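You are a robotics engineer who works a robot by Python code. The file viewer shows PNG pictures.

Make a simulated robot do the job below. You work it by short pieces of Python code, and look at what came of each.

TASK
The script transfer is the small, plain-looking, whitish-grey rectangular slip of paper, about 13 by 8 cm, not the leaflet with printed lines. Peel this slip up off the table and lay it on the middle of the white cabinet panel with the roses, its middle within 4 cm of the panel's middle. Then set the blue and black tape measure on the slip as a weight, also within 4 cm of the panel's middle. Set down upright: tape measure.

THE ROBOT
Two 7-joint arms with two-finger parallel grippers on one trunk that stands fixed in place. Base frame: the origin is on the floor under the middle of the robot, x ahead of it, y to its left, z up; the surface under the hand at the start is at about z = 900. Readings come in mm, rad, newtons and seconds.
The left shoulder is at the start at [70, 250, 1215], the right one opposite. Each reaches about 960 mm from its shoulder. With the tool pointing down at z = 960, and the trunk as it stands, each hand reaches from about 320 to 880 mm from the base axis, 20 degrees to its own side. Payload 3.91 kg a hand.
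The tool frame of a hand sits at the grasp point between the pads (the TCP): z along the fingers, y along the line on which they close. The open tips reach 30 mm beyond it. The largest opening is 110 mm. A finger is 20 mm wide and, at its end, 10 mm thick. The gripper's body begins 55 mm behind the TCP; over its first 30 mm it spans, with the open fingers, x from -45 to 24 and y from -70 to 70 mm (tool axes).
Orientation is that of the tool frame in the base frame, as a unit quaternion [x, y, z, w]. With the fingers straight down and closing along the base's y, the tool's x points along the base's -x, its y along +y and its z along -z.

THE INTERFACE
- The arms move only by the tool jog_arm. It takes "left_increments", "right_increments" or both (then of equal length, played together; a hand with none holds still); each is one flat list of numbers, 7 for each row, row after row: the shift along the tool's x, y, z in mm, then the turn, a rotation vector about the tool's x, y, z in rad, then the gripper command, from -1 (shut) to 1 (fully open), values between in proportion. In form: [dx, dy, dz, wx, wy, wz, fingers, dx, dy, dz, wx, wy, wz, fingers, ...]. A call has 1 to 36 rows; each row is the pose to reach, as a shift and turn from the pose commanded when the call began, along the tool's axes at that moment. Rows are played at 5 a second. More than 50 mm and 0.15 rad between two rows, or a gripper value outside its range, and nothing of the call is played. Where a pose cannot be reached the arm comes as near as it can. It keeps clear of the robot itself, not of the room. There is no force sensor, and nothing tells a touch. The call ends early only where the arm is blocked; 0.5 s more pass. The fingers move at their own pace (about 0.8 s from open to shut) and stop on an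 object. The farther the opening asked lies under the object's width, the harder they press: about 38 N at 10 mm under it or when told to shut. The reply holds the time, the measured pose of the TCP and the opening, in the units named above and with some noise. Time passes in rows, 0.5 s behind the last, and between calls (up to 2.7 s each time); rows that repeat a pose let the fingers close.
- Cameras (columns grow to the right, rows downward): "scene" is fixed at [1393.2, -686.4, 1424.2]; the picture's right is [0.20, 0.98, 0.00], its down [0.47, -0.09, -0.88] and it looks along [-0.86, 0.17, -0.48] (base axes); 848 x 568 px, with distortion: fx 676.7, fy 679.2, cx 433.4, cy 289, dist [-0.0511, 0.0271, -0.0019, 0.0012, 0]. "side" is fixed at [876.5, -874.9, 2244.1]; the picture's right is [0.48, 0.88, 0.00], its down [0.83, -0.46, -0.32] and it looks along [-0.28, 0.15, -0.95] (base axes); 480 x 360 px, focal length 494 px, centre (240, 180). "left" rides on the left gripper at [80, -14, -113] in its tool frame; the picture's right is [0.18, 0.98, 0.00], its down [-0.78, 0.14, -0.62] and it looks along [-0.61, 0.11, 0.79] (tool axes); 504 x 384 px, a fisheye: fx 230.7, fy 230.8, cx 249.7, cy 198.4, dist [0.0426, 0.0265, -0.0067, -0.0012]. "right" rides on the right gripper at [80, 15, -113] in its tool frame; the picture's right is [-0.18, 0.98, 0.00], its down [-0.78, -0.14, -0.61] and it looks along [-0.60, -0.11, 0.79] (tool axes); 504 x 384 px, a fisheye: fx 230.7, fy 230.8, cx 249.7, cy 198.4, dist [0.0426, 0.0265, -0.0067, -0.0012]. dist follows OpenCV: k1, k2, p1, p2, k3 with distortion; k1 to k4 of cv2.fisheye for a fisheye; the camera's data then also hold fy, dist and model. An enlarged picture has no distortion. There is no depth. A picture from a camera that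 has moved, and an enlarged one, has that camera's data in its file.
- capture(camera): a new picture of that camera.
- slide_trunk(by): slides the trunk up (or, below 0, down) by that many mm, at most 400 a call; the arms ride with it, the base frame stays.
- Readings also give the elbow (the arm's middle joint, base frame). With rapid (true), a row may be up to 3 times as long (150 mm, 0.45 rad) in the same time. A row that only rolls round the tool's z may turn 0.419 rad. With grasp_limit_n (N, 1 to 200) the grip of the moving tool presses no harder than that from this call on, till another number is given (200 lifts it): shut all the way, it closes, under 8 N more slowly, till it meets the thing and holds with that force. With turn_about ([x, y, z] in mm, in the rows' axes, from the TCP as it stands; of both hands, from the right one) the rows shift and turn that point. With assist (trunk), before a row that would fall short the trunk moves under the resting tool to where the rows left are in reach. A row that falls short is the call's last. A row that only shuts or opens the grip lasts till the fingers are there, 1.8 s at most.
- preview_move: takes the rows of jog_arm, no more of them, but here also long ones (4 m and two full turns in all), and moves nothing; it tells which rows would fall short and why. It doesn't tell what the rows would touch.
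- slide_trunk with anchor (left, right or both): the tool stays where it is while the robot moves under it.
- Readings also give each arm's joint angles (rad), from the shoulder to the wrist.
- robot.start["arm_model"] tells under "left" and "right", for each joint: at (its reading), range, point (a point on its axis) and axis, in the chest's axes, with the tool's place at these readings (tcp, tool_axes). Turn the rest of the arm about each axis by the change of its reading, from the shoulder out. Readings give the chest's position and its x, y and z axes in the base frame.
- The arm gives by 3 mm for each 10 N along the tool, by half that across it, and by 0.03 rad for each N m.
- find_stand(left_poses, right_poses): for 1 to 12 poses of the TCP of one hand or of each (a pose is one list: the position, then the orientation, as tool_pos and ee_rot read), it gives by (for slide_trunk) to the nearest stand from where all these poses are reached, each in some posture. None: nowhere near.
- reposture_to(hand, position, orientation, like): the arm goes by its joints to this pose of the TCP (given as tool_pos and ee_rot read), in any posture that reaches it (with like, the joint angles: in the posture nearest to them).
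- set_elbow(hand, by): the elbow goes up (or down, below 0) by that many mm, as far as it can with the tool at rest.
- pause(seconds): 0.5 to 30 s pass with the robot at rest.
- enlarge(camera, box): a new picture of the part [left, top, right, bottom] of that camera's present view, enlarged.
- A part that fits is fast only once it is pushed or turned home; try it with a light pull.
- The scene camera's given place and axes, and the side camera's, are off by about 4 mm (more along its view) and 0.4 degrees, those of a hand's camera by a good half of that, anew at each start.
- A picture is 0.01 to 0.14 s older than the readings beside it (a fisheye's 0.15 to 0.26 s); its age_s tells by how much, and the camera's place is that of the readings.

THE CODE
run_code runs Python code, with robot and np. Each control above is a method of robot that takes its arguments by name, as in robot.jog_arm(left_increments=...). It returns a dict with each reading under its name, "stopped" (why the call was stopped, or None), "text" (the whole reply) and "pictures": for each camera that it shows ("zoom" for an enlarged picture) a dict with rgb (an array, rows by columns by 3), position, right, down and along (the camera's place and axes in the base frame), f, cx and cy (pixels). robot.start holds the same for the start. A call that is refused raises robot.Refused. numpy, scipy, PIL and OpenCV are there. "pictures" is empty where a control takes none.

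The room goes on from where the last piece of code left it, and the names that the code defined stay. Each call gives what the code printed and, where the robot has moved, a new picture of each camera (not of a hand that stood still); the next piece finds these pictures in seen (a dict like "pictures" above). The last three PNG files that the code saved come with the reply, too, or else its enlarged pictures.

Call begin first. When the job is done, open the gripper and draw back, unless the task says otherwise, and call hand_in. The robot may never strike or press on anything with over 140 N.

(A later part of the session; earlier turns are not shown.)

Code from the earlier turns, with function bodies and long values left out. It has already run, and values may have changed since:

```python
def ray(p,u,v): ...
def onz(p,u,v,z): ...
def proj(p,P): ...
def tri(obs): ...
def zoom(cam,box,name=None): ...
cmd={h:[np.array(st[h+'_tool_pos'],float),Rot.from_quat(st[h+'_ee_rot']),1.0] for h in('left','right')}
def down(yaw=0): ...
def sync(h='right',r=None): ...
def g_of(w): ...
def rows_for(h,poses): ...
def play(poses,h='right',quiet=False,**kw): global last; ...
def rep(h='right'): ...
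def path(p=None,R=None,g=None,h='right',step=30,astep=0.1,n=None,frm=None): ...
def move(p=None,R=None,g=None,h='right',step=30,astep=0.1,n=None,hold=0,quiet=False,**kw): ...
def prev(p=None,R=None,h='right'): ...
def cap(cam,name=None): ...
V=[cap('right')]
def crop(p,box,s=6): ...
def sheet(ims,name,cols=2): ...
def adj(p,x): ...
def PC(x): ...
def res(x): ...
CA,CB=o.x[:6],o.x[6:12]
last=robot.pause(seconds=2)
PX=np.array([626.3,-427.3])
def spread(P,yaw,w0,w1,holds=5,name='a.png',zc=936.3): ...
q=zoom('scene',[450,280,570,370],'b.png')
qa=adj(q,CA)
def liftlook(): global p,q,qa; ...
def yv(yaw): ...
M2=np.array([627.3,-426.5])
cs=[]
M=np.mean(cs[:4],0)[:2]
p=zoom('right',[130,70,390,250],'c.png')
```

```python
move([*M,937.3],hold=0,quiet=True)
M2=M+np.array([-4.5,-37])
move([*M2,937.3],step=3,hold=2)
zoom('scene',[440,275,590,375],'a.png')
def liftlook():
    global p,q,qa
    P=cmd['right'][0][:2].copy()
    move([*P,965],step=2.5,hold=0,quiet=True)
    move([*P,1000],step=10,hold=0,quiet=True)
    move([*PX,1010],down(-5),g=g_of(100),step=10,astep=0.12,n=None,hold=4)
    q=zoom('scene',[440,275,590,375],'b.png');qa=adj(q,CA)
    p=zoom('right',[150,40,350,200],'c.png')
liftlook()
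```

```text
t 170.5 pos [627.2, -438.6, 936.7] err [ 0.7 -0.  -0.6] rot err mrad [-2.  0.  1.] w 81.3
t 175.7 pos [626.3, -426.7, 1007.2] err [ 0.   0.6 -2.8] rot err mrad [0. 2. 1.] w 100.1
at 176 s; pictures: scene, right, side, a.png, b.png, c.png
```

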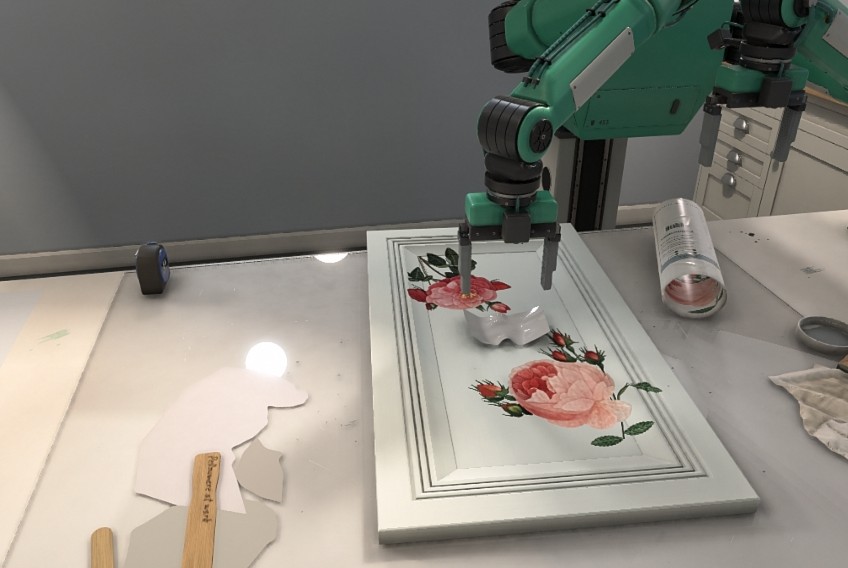

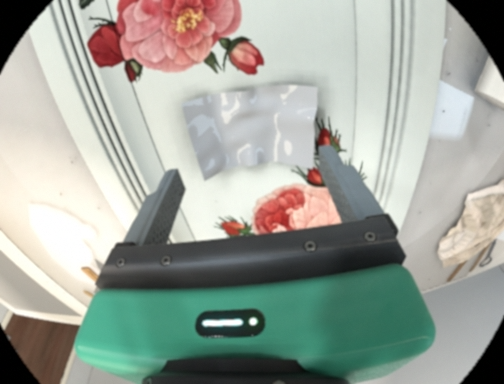

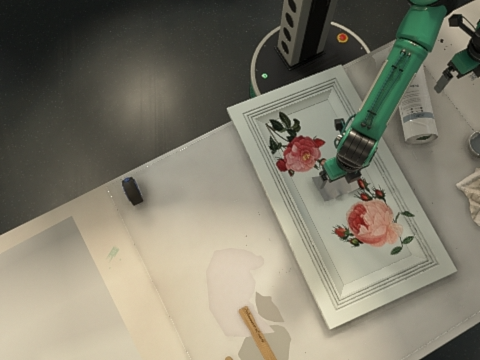

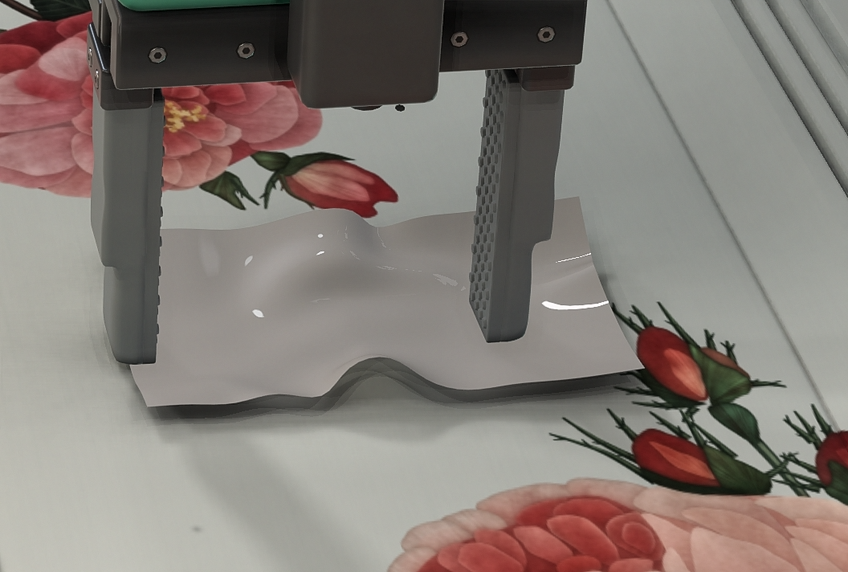

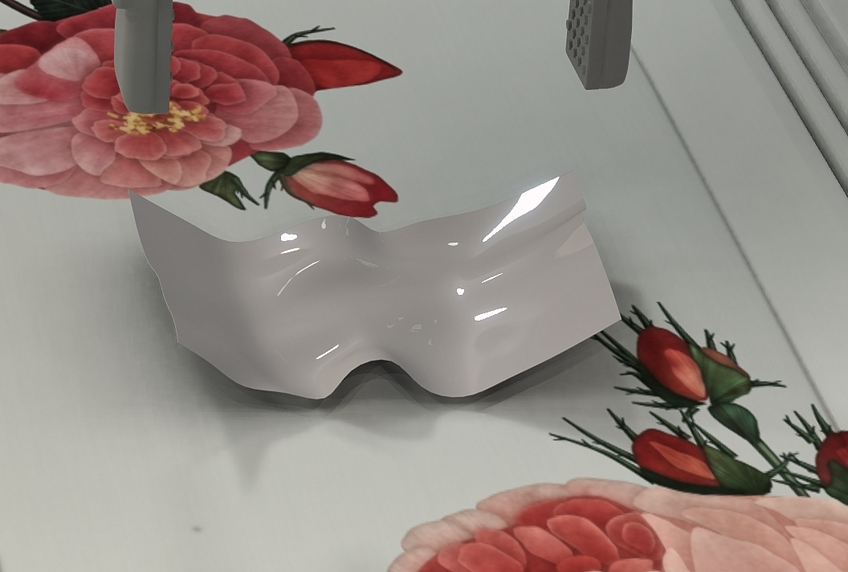

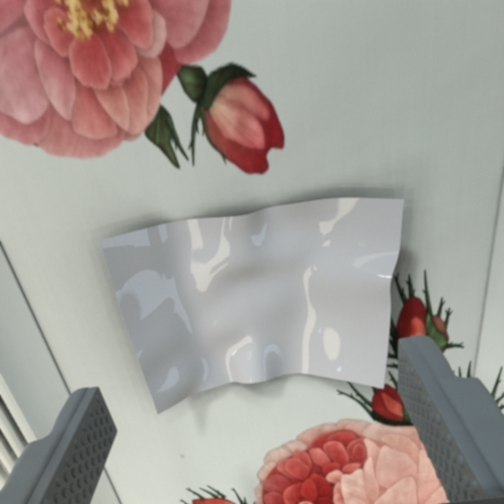

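```python
def corners(L):
    cs=[]
    for nm,(a,b) in zip(['rear-right','rear-left','front-left','front-right'],L):
        t=tri([(p,*a),(qa,*b)]);cs.append(t[0]);print(nm,t)
    cs=np.array(cs);M=cs.mean(0);d=cs[1]+cs[2]-cs[0]-cs[3]
    yaw=np.degrees(np.arctan2(-d[0],d[1]));print('centre',M,'yaw',yaw,'span',np.linalg.norm(d[:2])/2);return M[:2],yaw
M,yw=corners([((102,241),(130,189)),((404,198),(579,167)),((385,388),(620,322)),((158,412),(178,342))])
xv=np.array([np.cos(np.radians(yw)),np.sin(np.radians(yw))])
def presswide(P,yaw,name,w=(66,76,80)):
    move([*P,985],down(yaw),g=g_of(w[0]),n=4,hold=2,quiet=True)
    move([*P,960],step=8,quiet=True)
    move([*P,937],g=g_of(w[1]),step=2,hold=1,quiet=True)
    move(g=g_of(w[2]),n=1,hold=2)
    zoom('scene',[440,275,590,375],name)
    move([*P,962],g=g_of(w[0]+4),step=2.5,quiet=True)
    move([*P,985],step=8,quiet=True)
presswide(M+xv*24,yw,'a.png')
liftlook()
```

```text
rear-right (array([ 579.2, -475.2,  922.8]), [0.5, 0.5])
rear-left (array([ 594.3, -360. ,  924.7]), [0.4, 0.4])
front-left (array([ 671.3, -376. ,  928.2]), [1.7, 1.7])
front-right (array([ 657.4, -482.6,  927. ]), [0.5, 0.5])
centre [ 625.6 -423.4  925.7] yaw -7.447848857753546 span 111.88053153170392
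t 182.3 pos [649.5, -428.1, 936.4] err [ 0.1 -1.5 -0.6] rot err mrad [-0. -2. -2.] w 79.4
t 190.2 pos [625.5, -426.9, 1006.9] err [-0.8  0.4 -3.1] rot err mrad [-4.  2.  1.] w 100.1
at 190 s; pictures: scene, side, a.png, b.png, c.png
```

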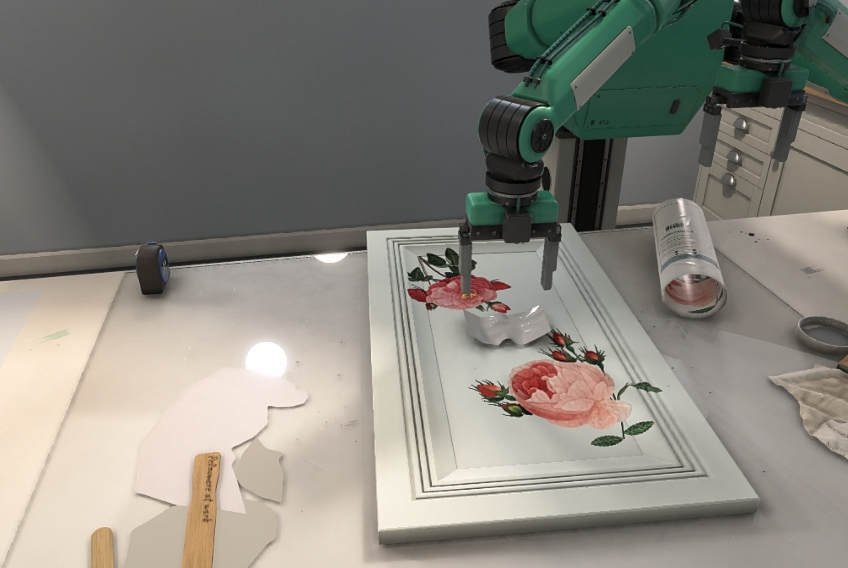

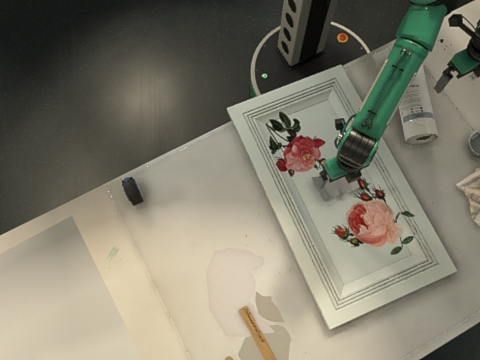

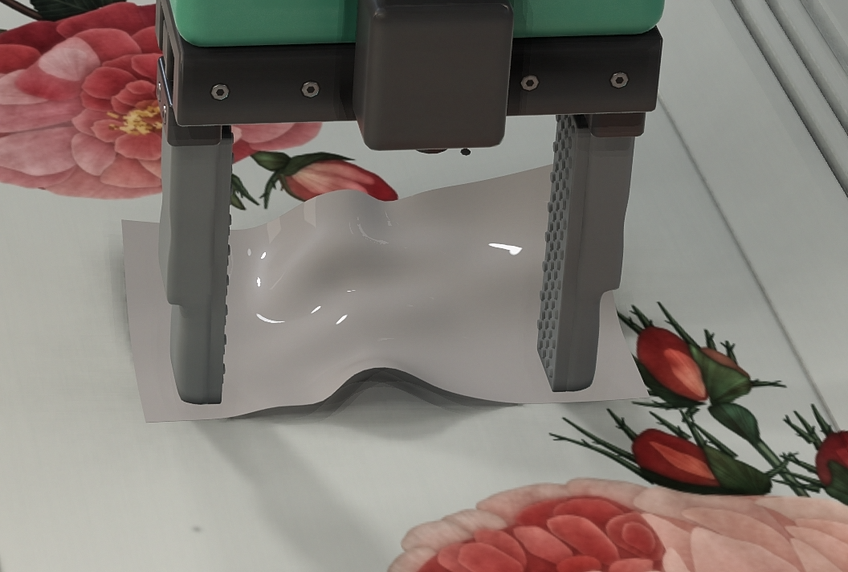

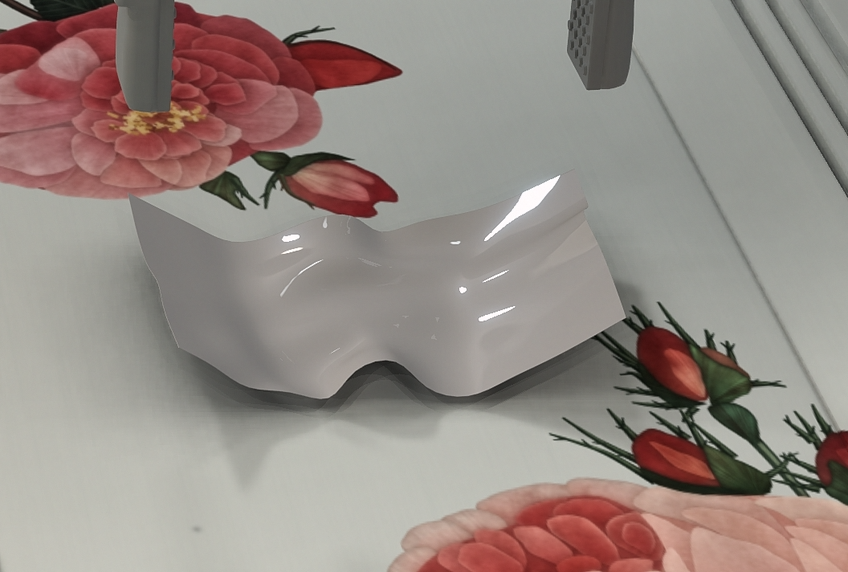

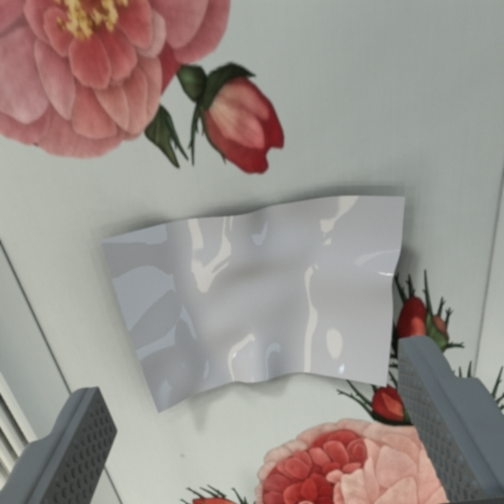

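```python
move([PX[0],PX[1],1070],g=1,step=30,quiet=True)
prev([400,-860,1070],down(0))
move([400,-860,1070],down(0),step=35,hold=3)
T=[zoom('right',[130,60,260,190],'a.png')]
move([400,-945,1070],down(0),step=30,hold=3)
T.append(zoom('right',[190,50,320,180],'b.png'))
Ts=zoom('scene',[115,230,195,305],'c.png')
```

```text
every row is in reach
t 195.2 pos [399.6, -859.6, 1067.4] err [-0.4  0.4 -2.6] rot err mrad [-4.  2. -4.] w 109.8
t 197.6 pos [401.3, -942.0, 1070.2] err [1.3 3.  0.2] rot err mrad [-4. -2.  6.] w 109.8
at 198 s; pictures: scene, right, side, a.png, b.png, c.png
```

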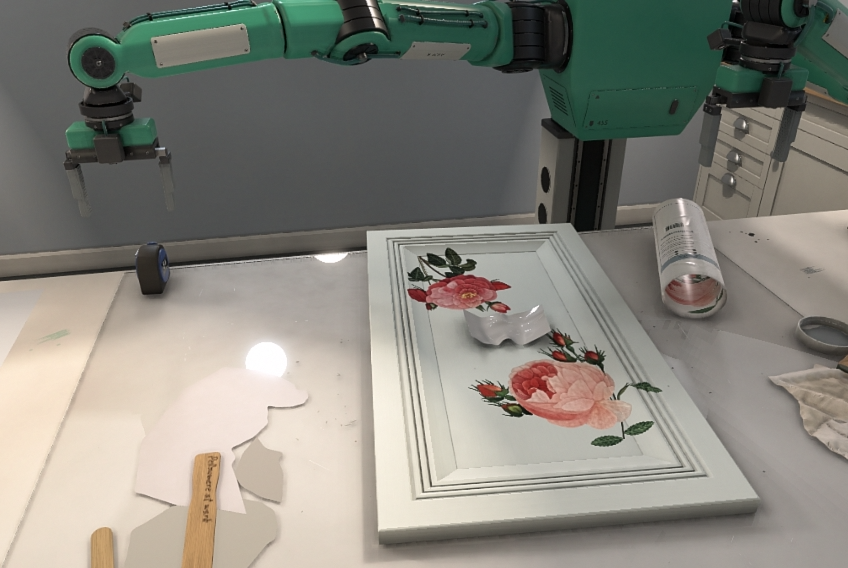

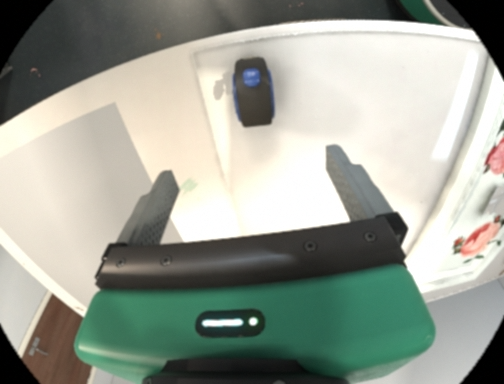

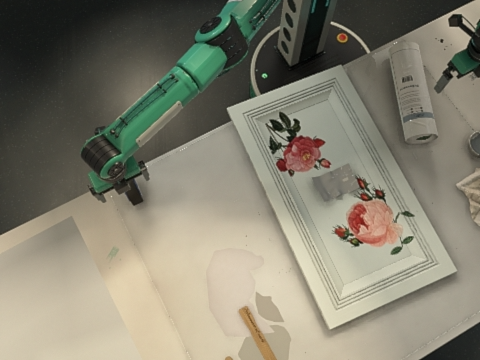

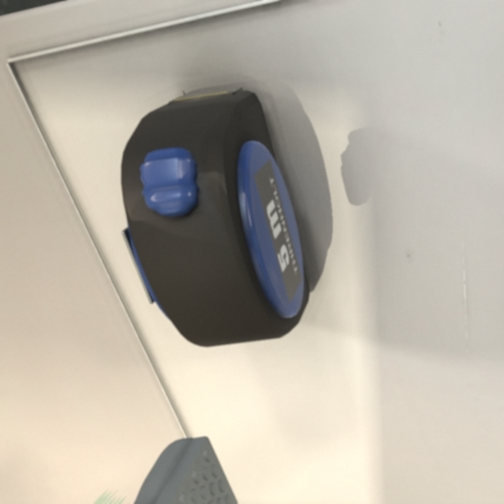

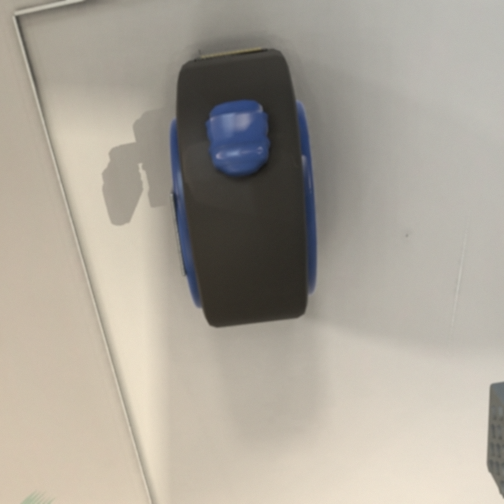

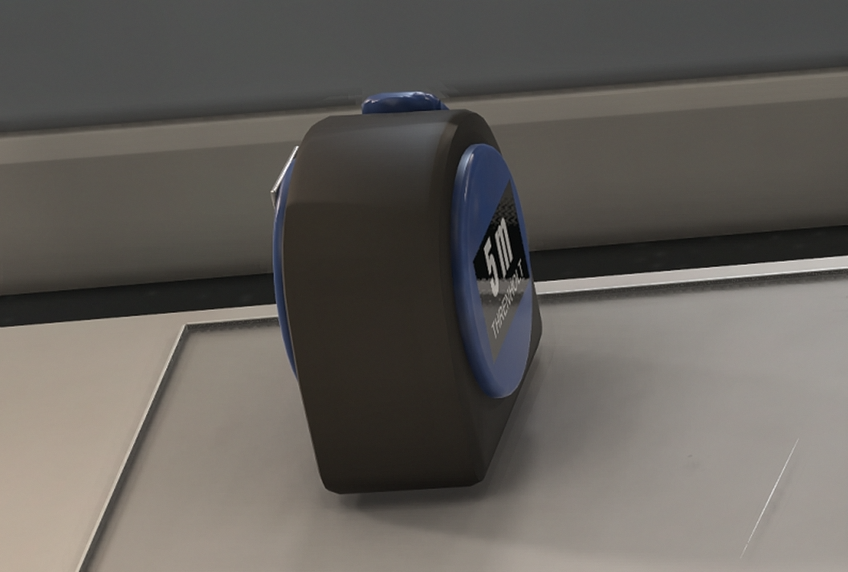

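```python
Tsa=adj(Ts,CA)
print('button',tri([(T[0],169,182),(T[1],238,137)]))
print('hook +y',tri([(T[0],240,91),(T[1],270,49)]),'hook -y',tri([(T[0],183,96),(T[1],198,55)]))
print('disc top +y',tri([(T[0],243,205),(Tsa,470,150)]))
print('label 5',tri([(T[0],283,258),(Tsa,492,268)]),'m',tri([(T[0],275,220),(Tsa,503,238)]))
print('base front',onz(Tsa,330,492,900),onz(Tsa,482,484,900),'base rear +y',onz(Tsa,541,338,900))
print('base rear',onz(T[1],182,63,903),onz(T[1],283,52,903),onz(T[0],257,96,903))
for z in (940,960):
  print(z,[onz(T[1],u,v,z) for u,v in[(171,150),(185,290),(312,150),(316,260),(212,325),(303,316)]])
sheet([crop(V[1],(40,110,170,240),5),crop(V[2],(70,130,200,260),5)],'a.png')
```

```text
button (array([ 351. , -931.4,  965.8]), [0.0, 0.0])
hook +y (array([ 337.8, -919.4,  913. ]), [0.0, 0.0]) hook -y (array([ 336.2, -941.2,  903.5]), [0.1, 0.1])
disc top +y (array([ 362.3, -917.9,  956.2]), [1.1, 1.1])
label 5 (array([ 383.3, -915.2,  939. ]), [0.2, 0.2]) m (array([ 371.4, -914. ,  939.9]), [0.3, 0.3])
base front [ 401.6 -951.6  900. ] [ 404.4 -921.3  900. ] base rear +y [ 339.1 -918.2  900. ]
base rear [ 337.4 -946.5  903. ] [ 339.9 -915.3  903. ] [ 340.8 -917.2  903. ]
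940 [array([ 354.7, -951.4,  940. ]), array([ 394.2, -955.7,  940. ]), array([ 361.7, -911.6,  940. ]), array([ 392.1, -913.6,  940. ]), array([ 406.8, -949.4,  940. ]), array([ 409. , -919.6,  940. ])]
960 [array([ 351.8, -949.4,  960. ]), array([ 388. , -953.3,  960. ]), array([ 358.1, -912.9,  960. ]), array([ 386.1, -914.7,  960. ]), array([ 399.6, -947.5,  960. ]), array([ 401.5, -920.2,  960. ])]
at 198 s; pictures: a.png
```

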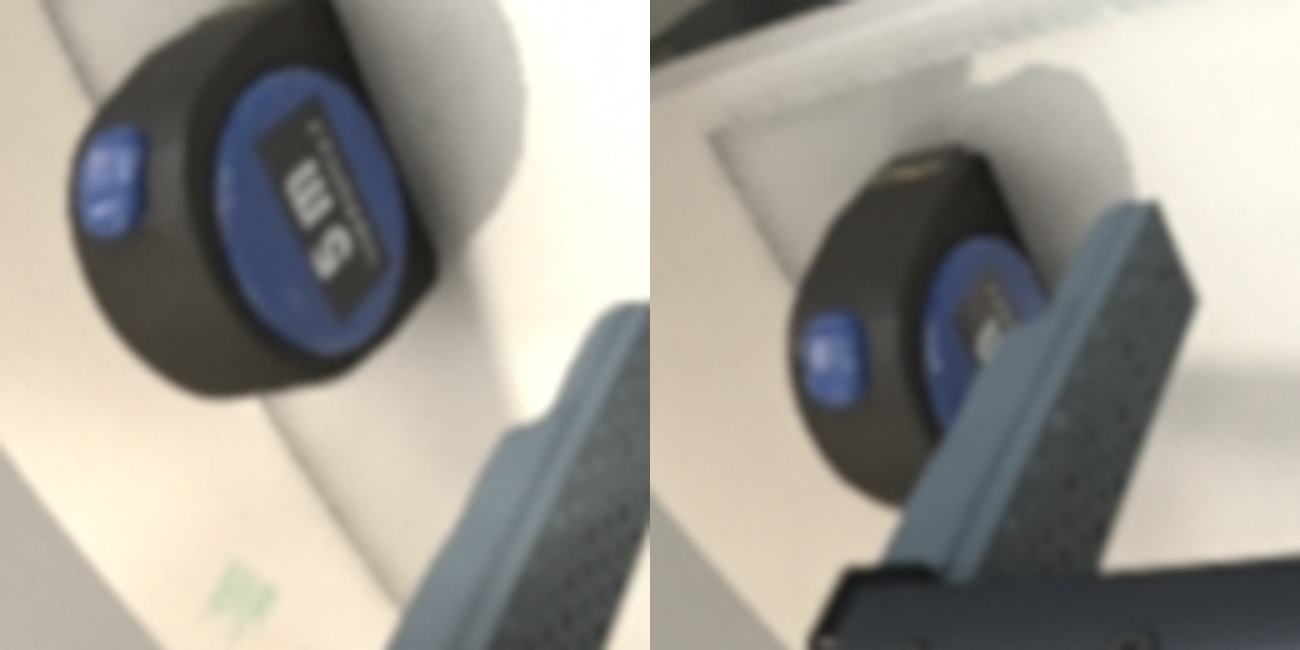

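```python
TP=np.array([373.5,-935.5]);YT=-4
prev([*TP,957],down(YT))
move([*TP,1030],down(YT),g=g_of(80),step=20,hold=2)
move([*TP,957],step=12,hold=3)
p=zoom('right',[150,90,360,260],'a.png')
q=zoom('scene',[95,195,215,305],'b.png')
```

```text
every row is in reach
t 199.3 pos [373.9, -934.1, 1027.9] err [ 0.4  1.4 -2.1] rot err mrad [-2.  0. -0.] w 79.8
t 201.4 pos [374.1, -935.1, 955.1] err [ 0.6  0.4 -1.9] rot err mrad [-4.  0. -0.] w 79.8
at 201 s; pictures: scene, right, side, a.png, b.png
```

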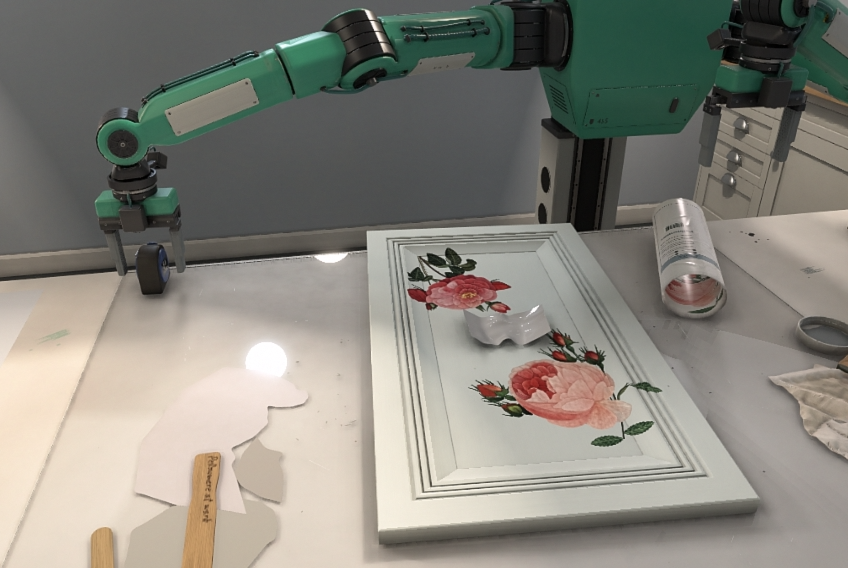

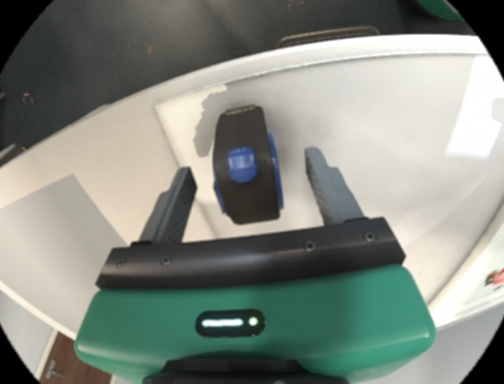

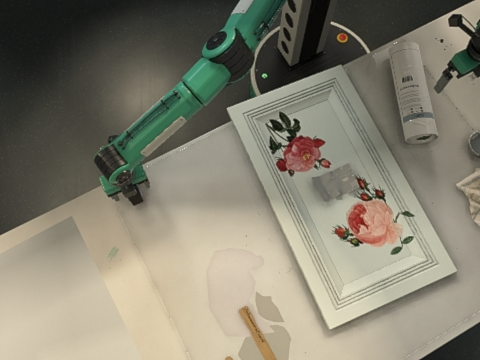

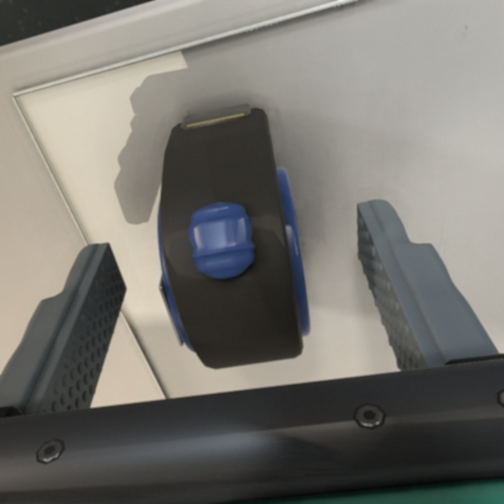

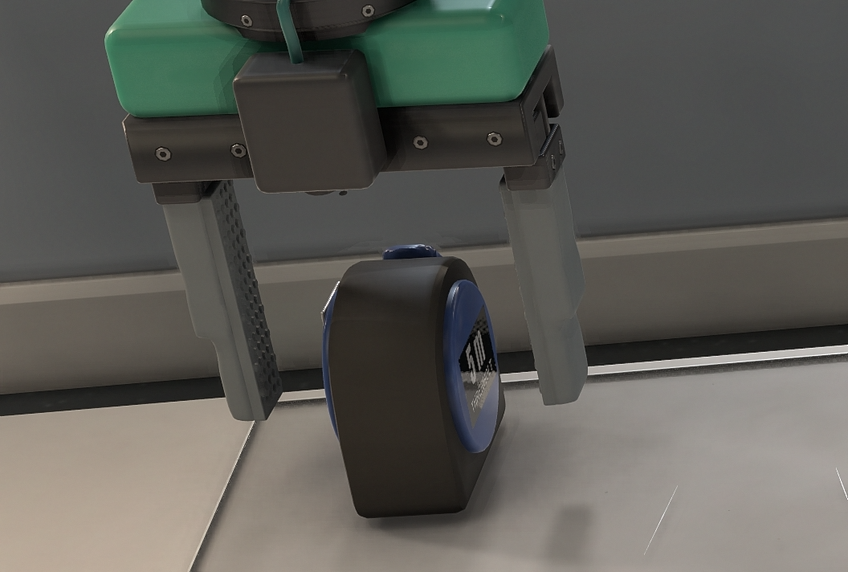

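```python
move([TP[0]+0.5,TP[1]+1,957],g=g_of(50),n=3,hold=1)
move(g=-1,n=1,hold=5,grasp_limit_n=25)
ZG=last['right_tool_pos'][2]
q=zoom('scene',[95,195,215,305],'a.png')
move([TP[0]+0.5,TP[1]+1,1000],step=8,hold=2)
p=zoom('right',[150,90,360,260],'b.png')
q=zoom('scene',[85,170,215,305],'c.png')
```

```text
t 203.0 pos [374.6, -934.9, 955.0] err [ 0.6 -0.4 -2. ] rot err mrad [-0. -4. -0.] w 50.1
t 205.2 pos [374.8, -934.9, 954.7] err [ 0.8 -0.4 -2.3] rot err mrad [-2. -4.  2.] w 31.6
t 206.9 pos [373.3, -934.3, 996.9] err [-0.7  0.2 -3.1] rot err mrad [-2. -2.  2.] w 31.6
at 207 s; pictures: scene, right, side, a.png, b.png, c.png
```

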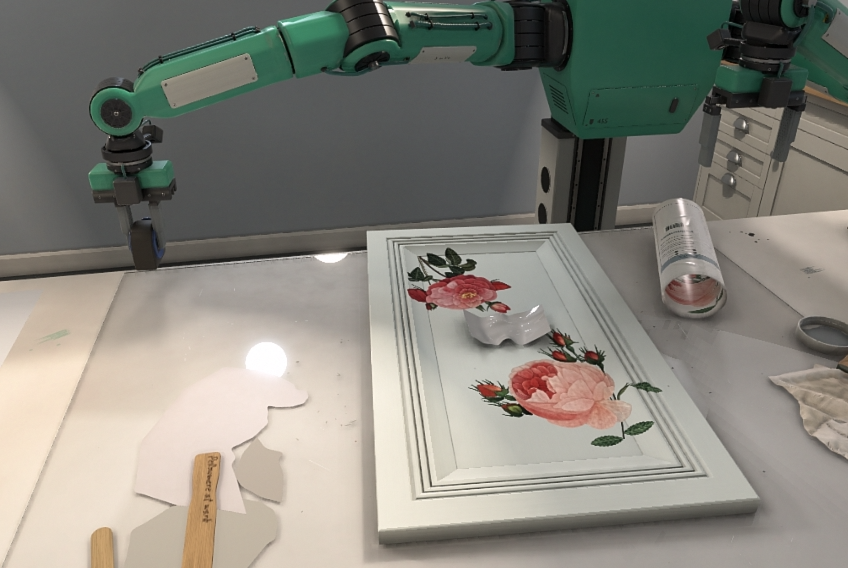

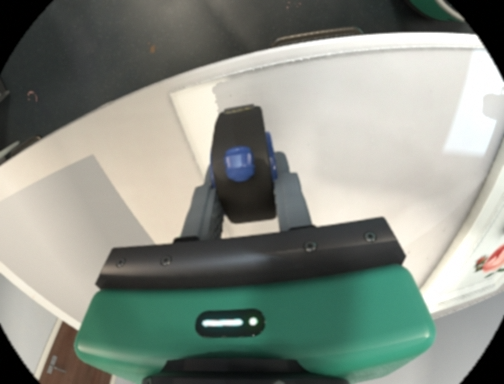

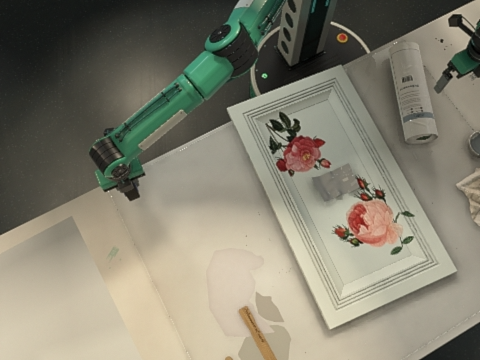

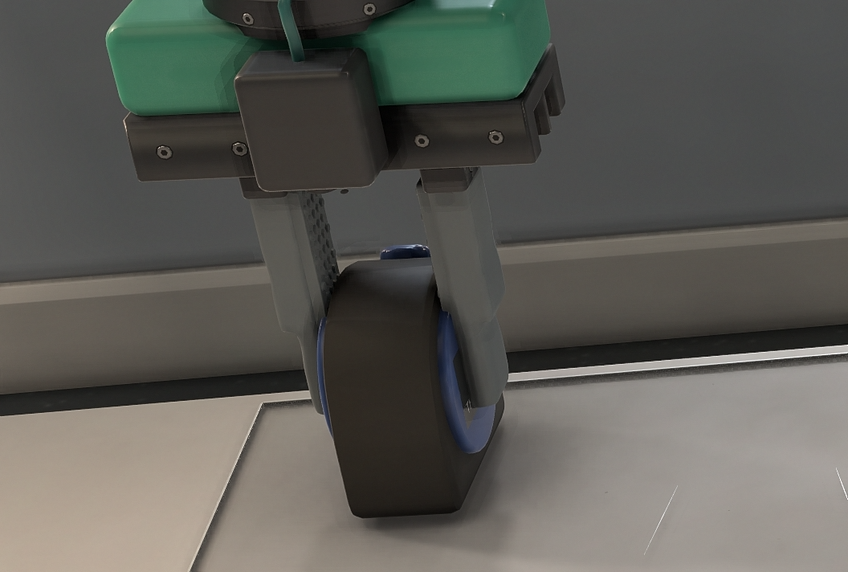

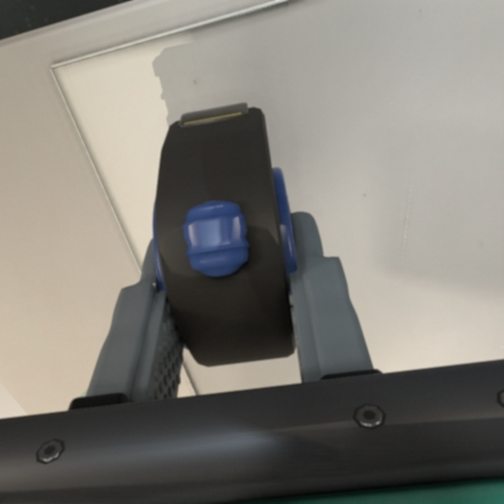

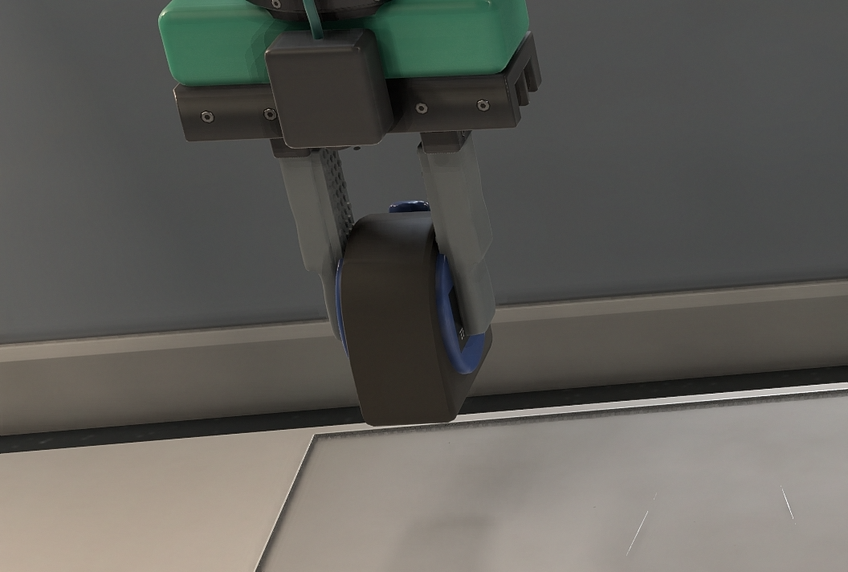

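```python
TD=np.array([626.3,-421.0]);YD=82.6
ps_=path([TP[0],TP[1],1055],step=15)
ps_+=path([*TD,1055],down(YD),step=25,astep=0.07,frm=ps_[-1])
ps_+=[ps_[-1]]*2
r=robot.preview_move(right_increments=rows_for('right',ps_));print(r['text'],len(ps_))
play(ps_)
move([*TD,990],step=10,hold=2)
q=zoom('scene',[440,255,590,365],'a.png')
p=zoom('right',[140,50,360,250],'b.png')
```

```text
every row is in reach 29
t 212.9 pos [626.0, -419.7, 1052.2] err [-0.3  1.3 -2.8] rot err mrad [-4. -1. -2.] w 31.6
t 215.6 pos [626.8, -421.0, 987.0] err [ 0.5  0.  -3. ] rot err mrad [-4. -1. -2.] w 31.6
at 216 s; pictures: scene, right, side, a.png, b.png
```

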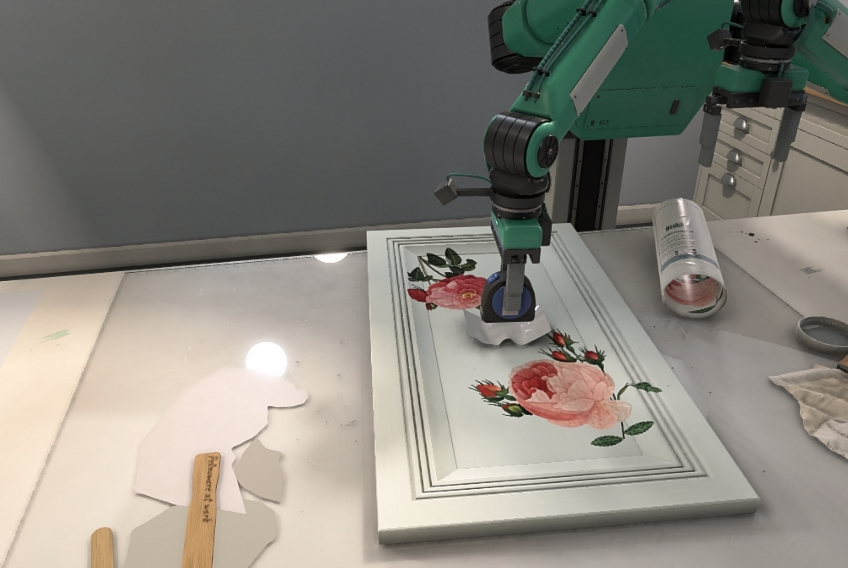

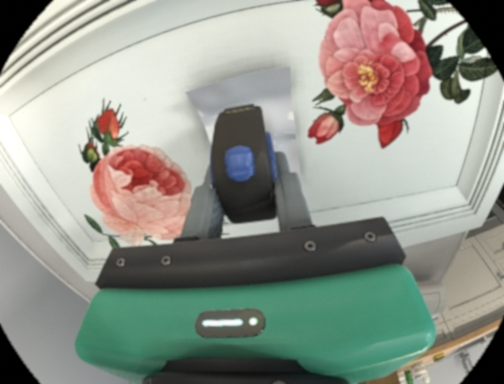

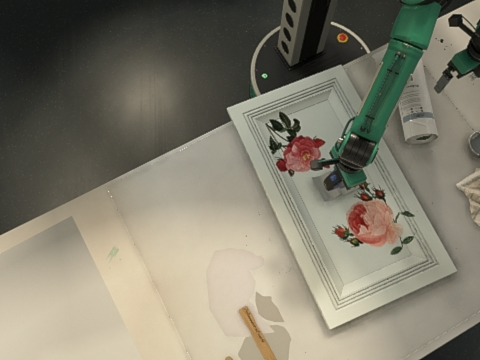

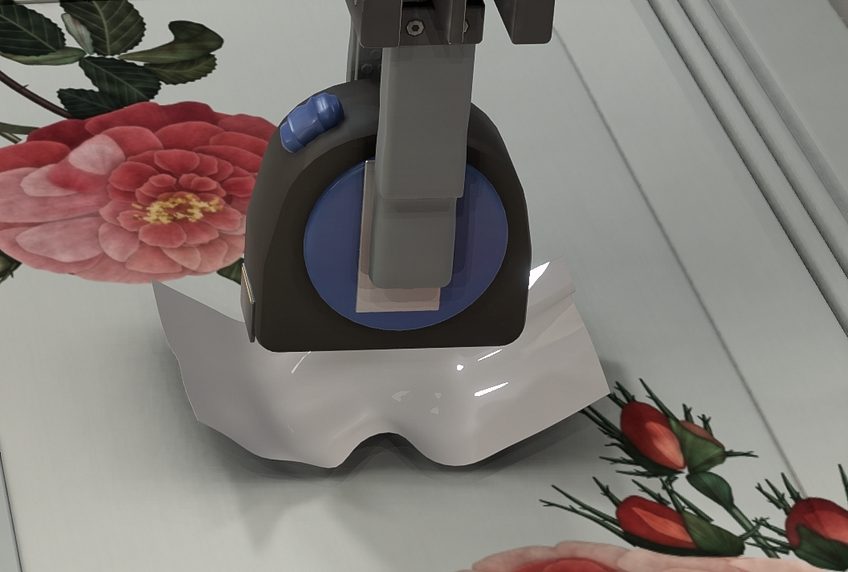

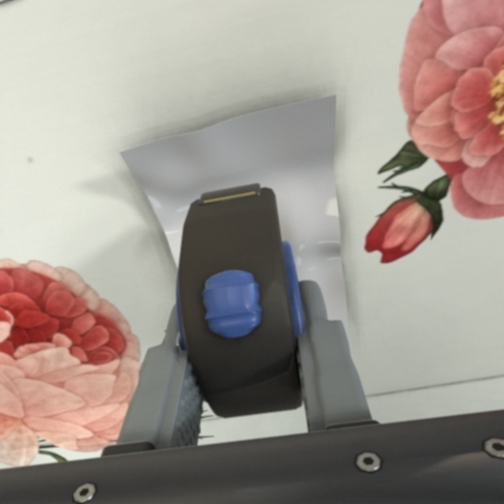

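```python
TD=np.array([626.3,-422.0])
move([*TD,972],step=3,hold=1)
q=zoom('scene',[440,265,590,375],'a.png')
for z in [968,966,964.5,963,961.5,960]:
    move([*TD,z],step=2,hold=1)
    if last['right_tool_pos'][2]-z>-0.6: break
q=zoom('scene',[440,265,590,375],'b.png')
p=zoom('right',[140,50,360,250],'c.png')
```

```text
t 217.3 pos [626.1, -421.3, 968.8] err [-0.2  0.7 -3.2] rot err mrad [-4. -1. -2.] w 31.6
t 218.0 pos [626.8, -420.8, 964.5] err [ 0.5  1.2 -3.5] rot err mrad [-6.  0. -2.] w 31.6
t 218.5 pos [626.7, -421.0, 963.1] err [ 0.4  1.  -2.9] rot err mrad [-4. -1. -2.] w 31.6
t 219.0 pos [626.1, -421.5, 963.4] err [-0.2  0.5 -1.1] rot err mrad [-8.  1. -4.] w 31.6
t 219.7 pos [626.2, -421.0, 962.9] err [-0.1  1.  -0.1] rot err mrad [-8.  1. -5.] w 31.6
at 220 s; pictures: scene, right, side, a.png, b.png, c.png
```

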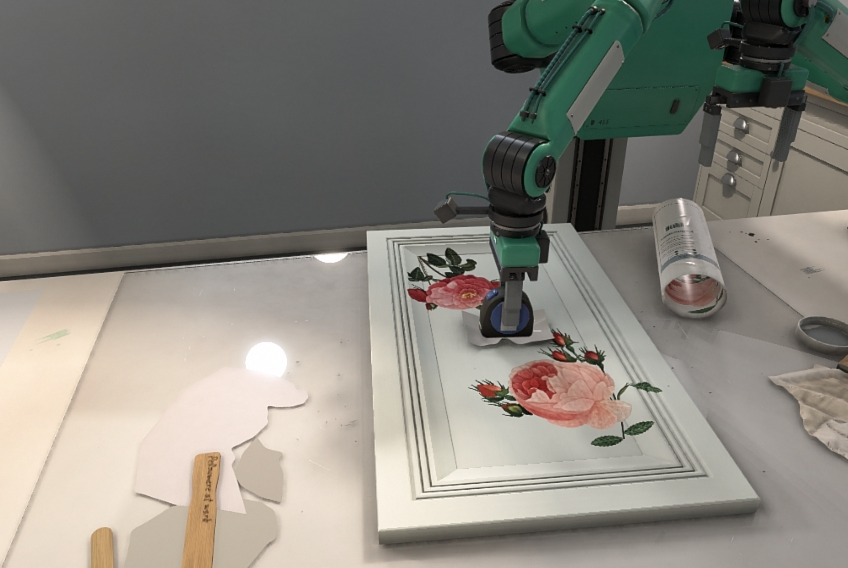

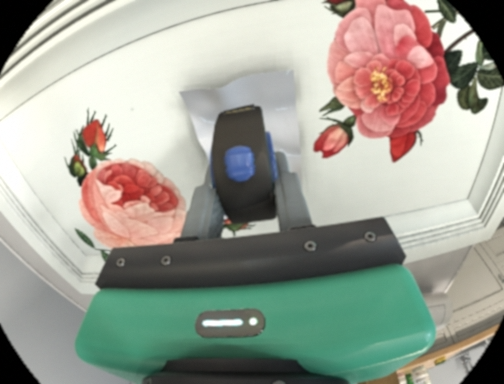

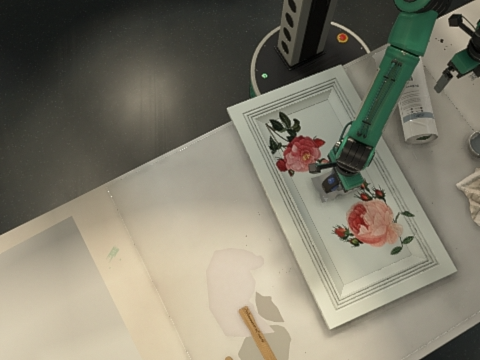

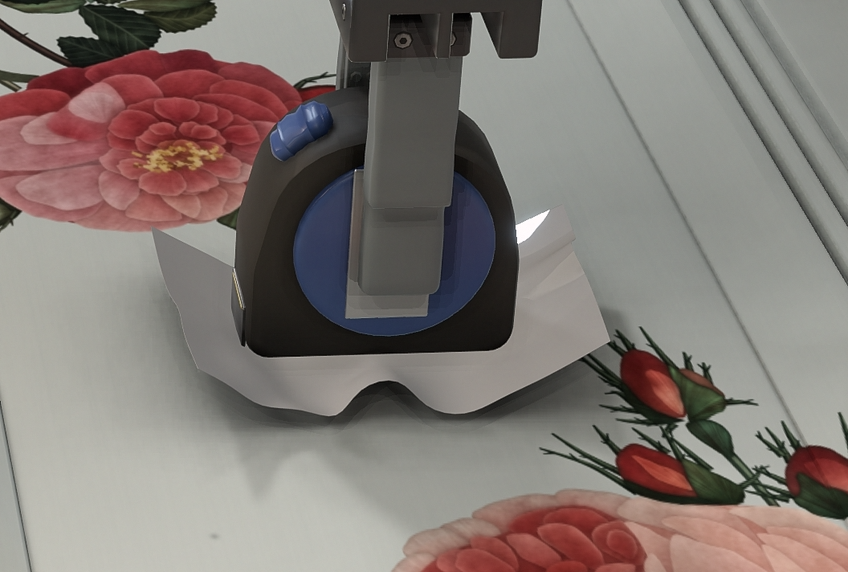

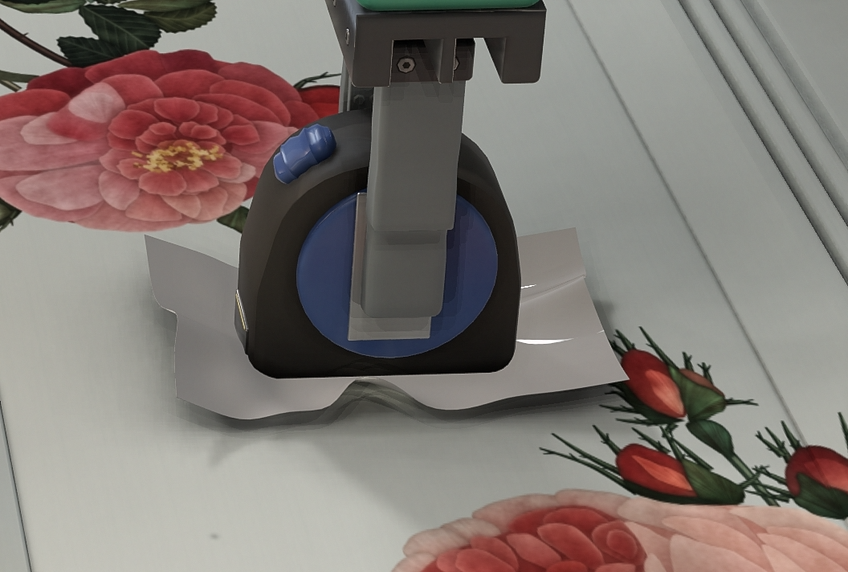

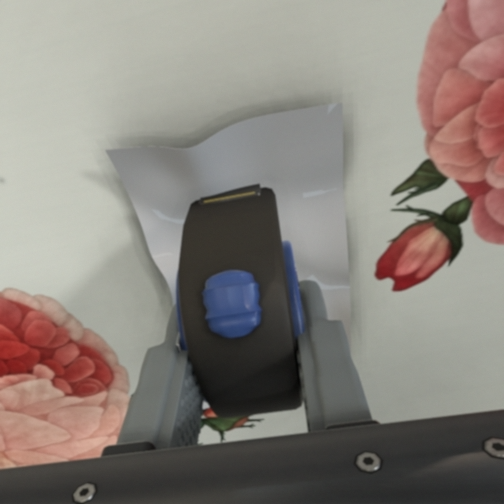

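```python
move([*TD,965],hold=1)
move(g=g_of(34),n=1,hold=1,quiet=True)
move(g=g_of(46),n=3,hold=2)
q=zoom('scene',[440,265,590,375],'a.png')
last=robot.pause(seconds=2)
q=zoom('scene',[440,265,590,375],'b.png')
p=zoom('right',[140,50,360,250],'c.png')
```

```text
t 220.2 pos [626.3, -421.4, 963.0] err [ 0.   0.6 -2. ] rot err mrad [-6.  0. -2.] w 31.6
t 222.6 pos [627.1, -421.5, 961.7] err [ 0.8  0.5 -3.3] rot err mrad [-3. -3. -2.] w 46.1
at 225 s; pictures: scene, right, side, a.png, b.png, c.png
```

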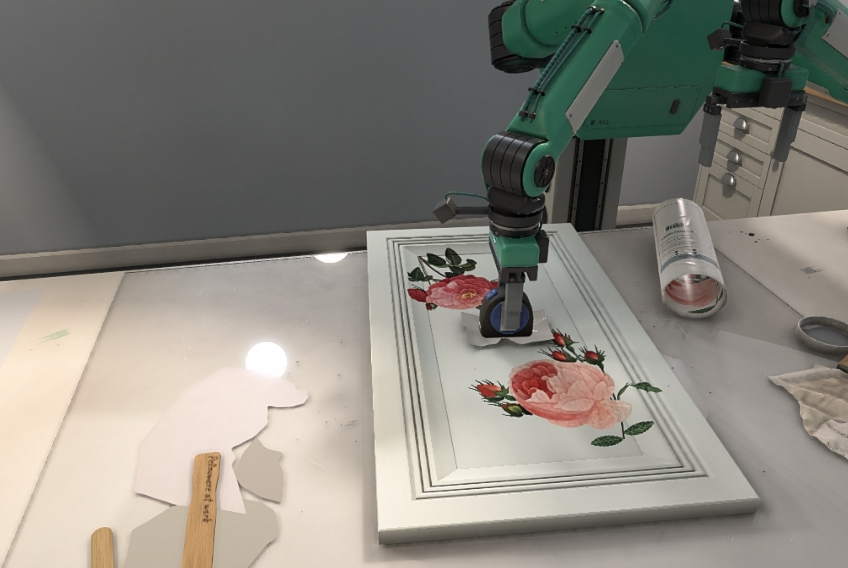

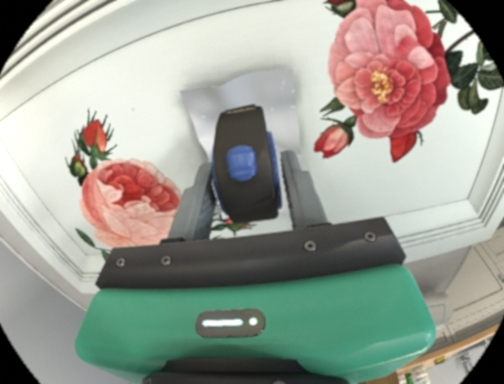

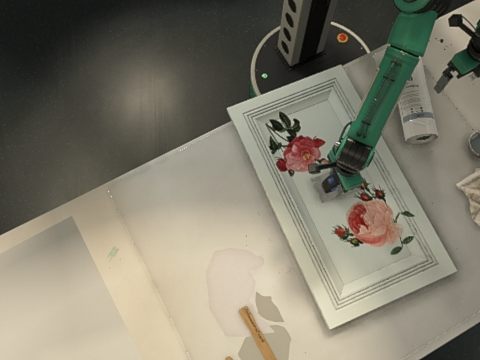

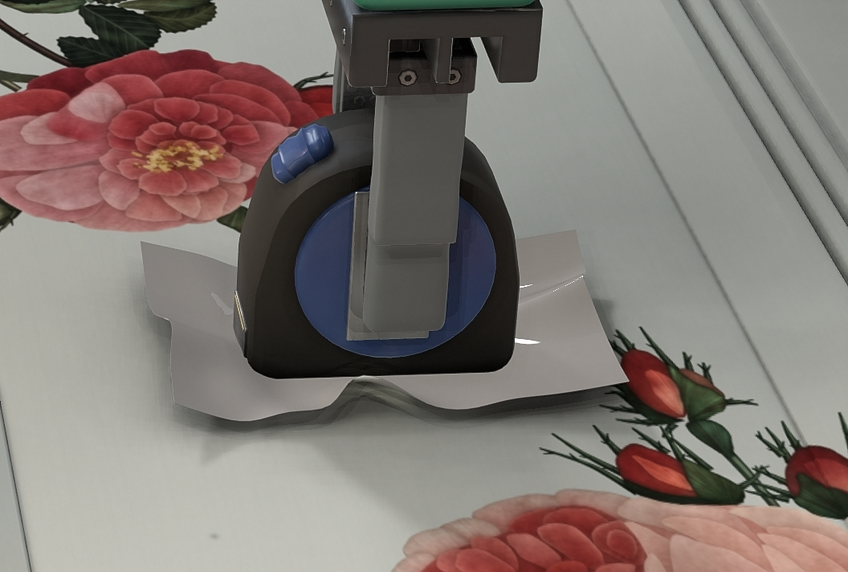

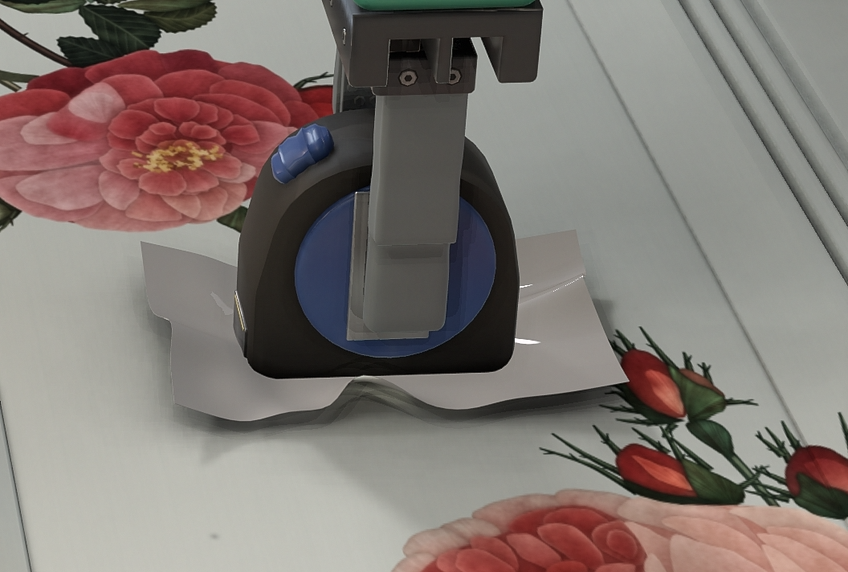

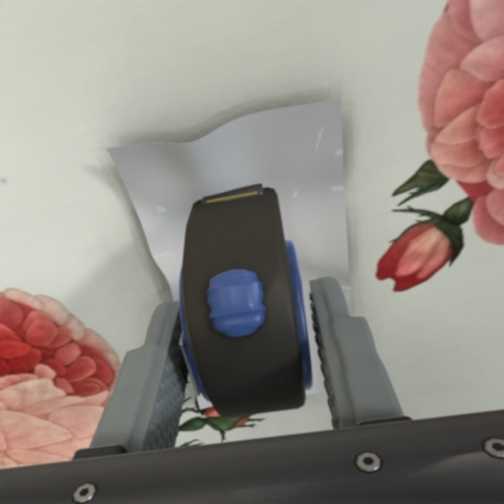

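```python
move(g=1,n=5,hold=2)
move([*TD,1080],step=12,hold=1)
move([560,-440,1100],down(0),step=20,astep=0.13,hold=3)
p=zoom('right',[190,100,330,230],'c.png')
move([430,-600,1180],down(0),step=30,hold=2)
last=robot.pause(seconds=3)
q=zoom('scene',[440,265,590,375],'a.png');qa=adj(q,CA)
d=zoom('side',[295,145,375,215],'b.png');da=adj(d,CB)
```

```text
t 227.2 pos [626.4, -421.8, 962.9] err [ 0.1  0.2 -2.1] rot err mrad [-2. -4. -2.] w 109.6
t 229.8 pos [625.7, -421.1, 1076.8] err [-0.6  0.9 -3.2] rot err mrad [-2. -4. -2.] w 109.6
t 232.8 pos [561.5, -440.5, 1097.0] err [ 1.5 -0.5 -3. ] rot err mrad [-2. -2.  0.] w 109.6
t 235.1 pos [432.0, -598.6, 1177.5] err [ 2.   1.4 -2.5] rot err mrad [-2.  0.  2.] w 109.6
at 238 s; pictures: scene, right, side, c.png, a.png, b.png
```

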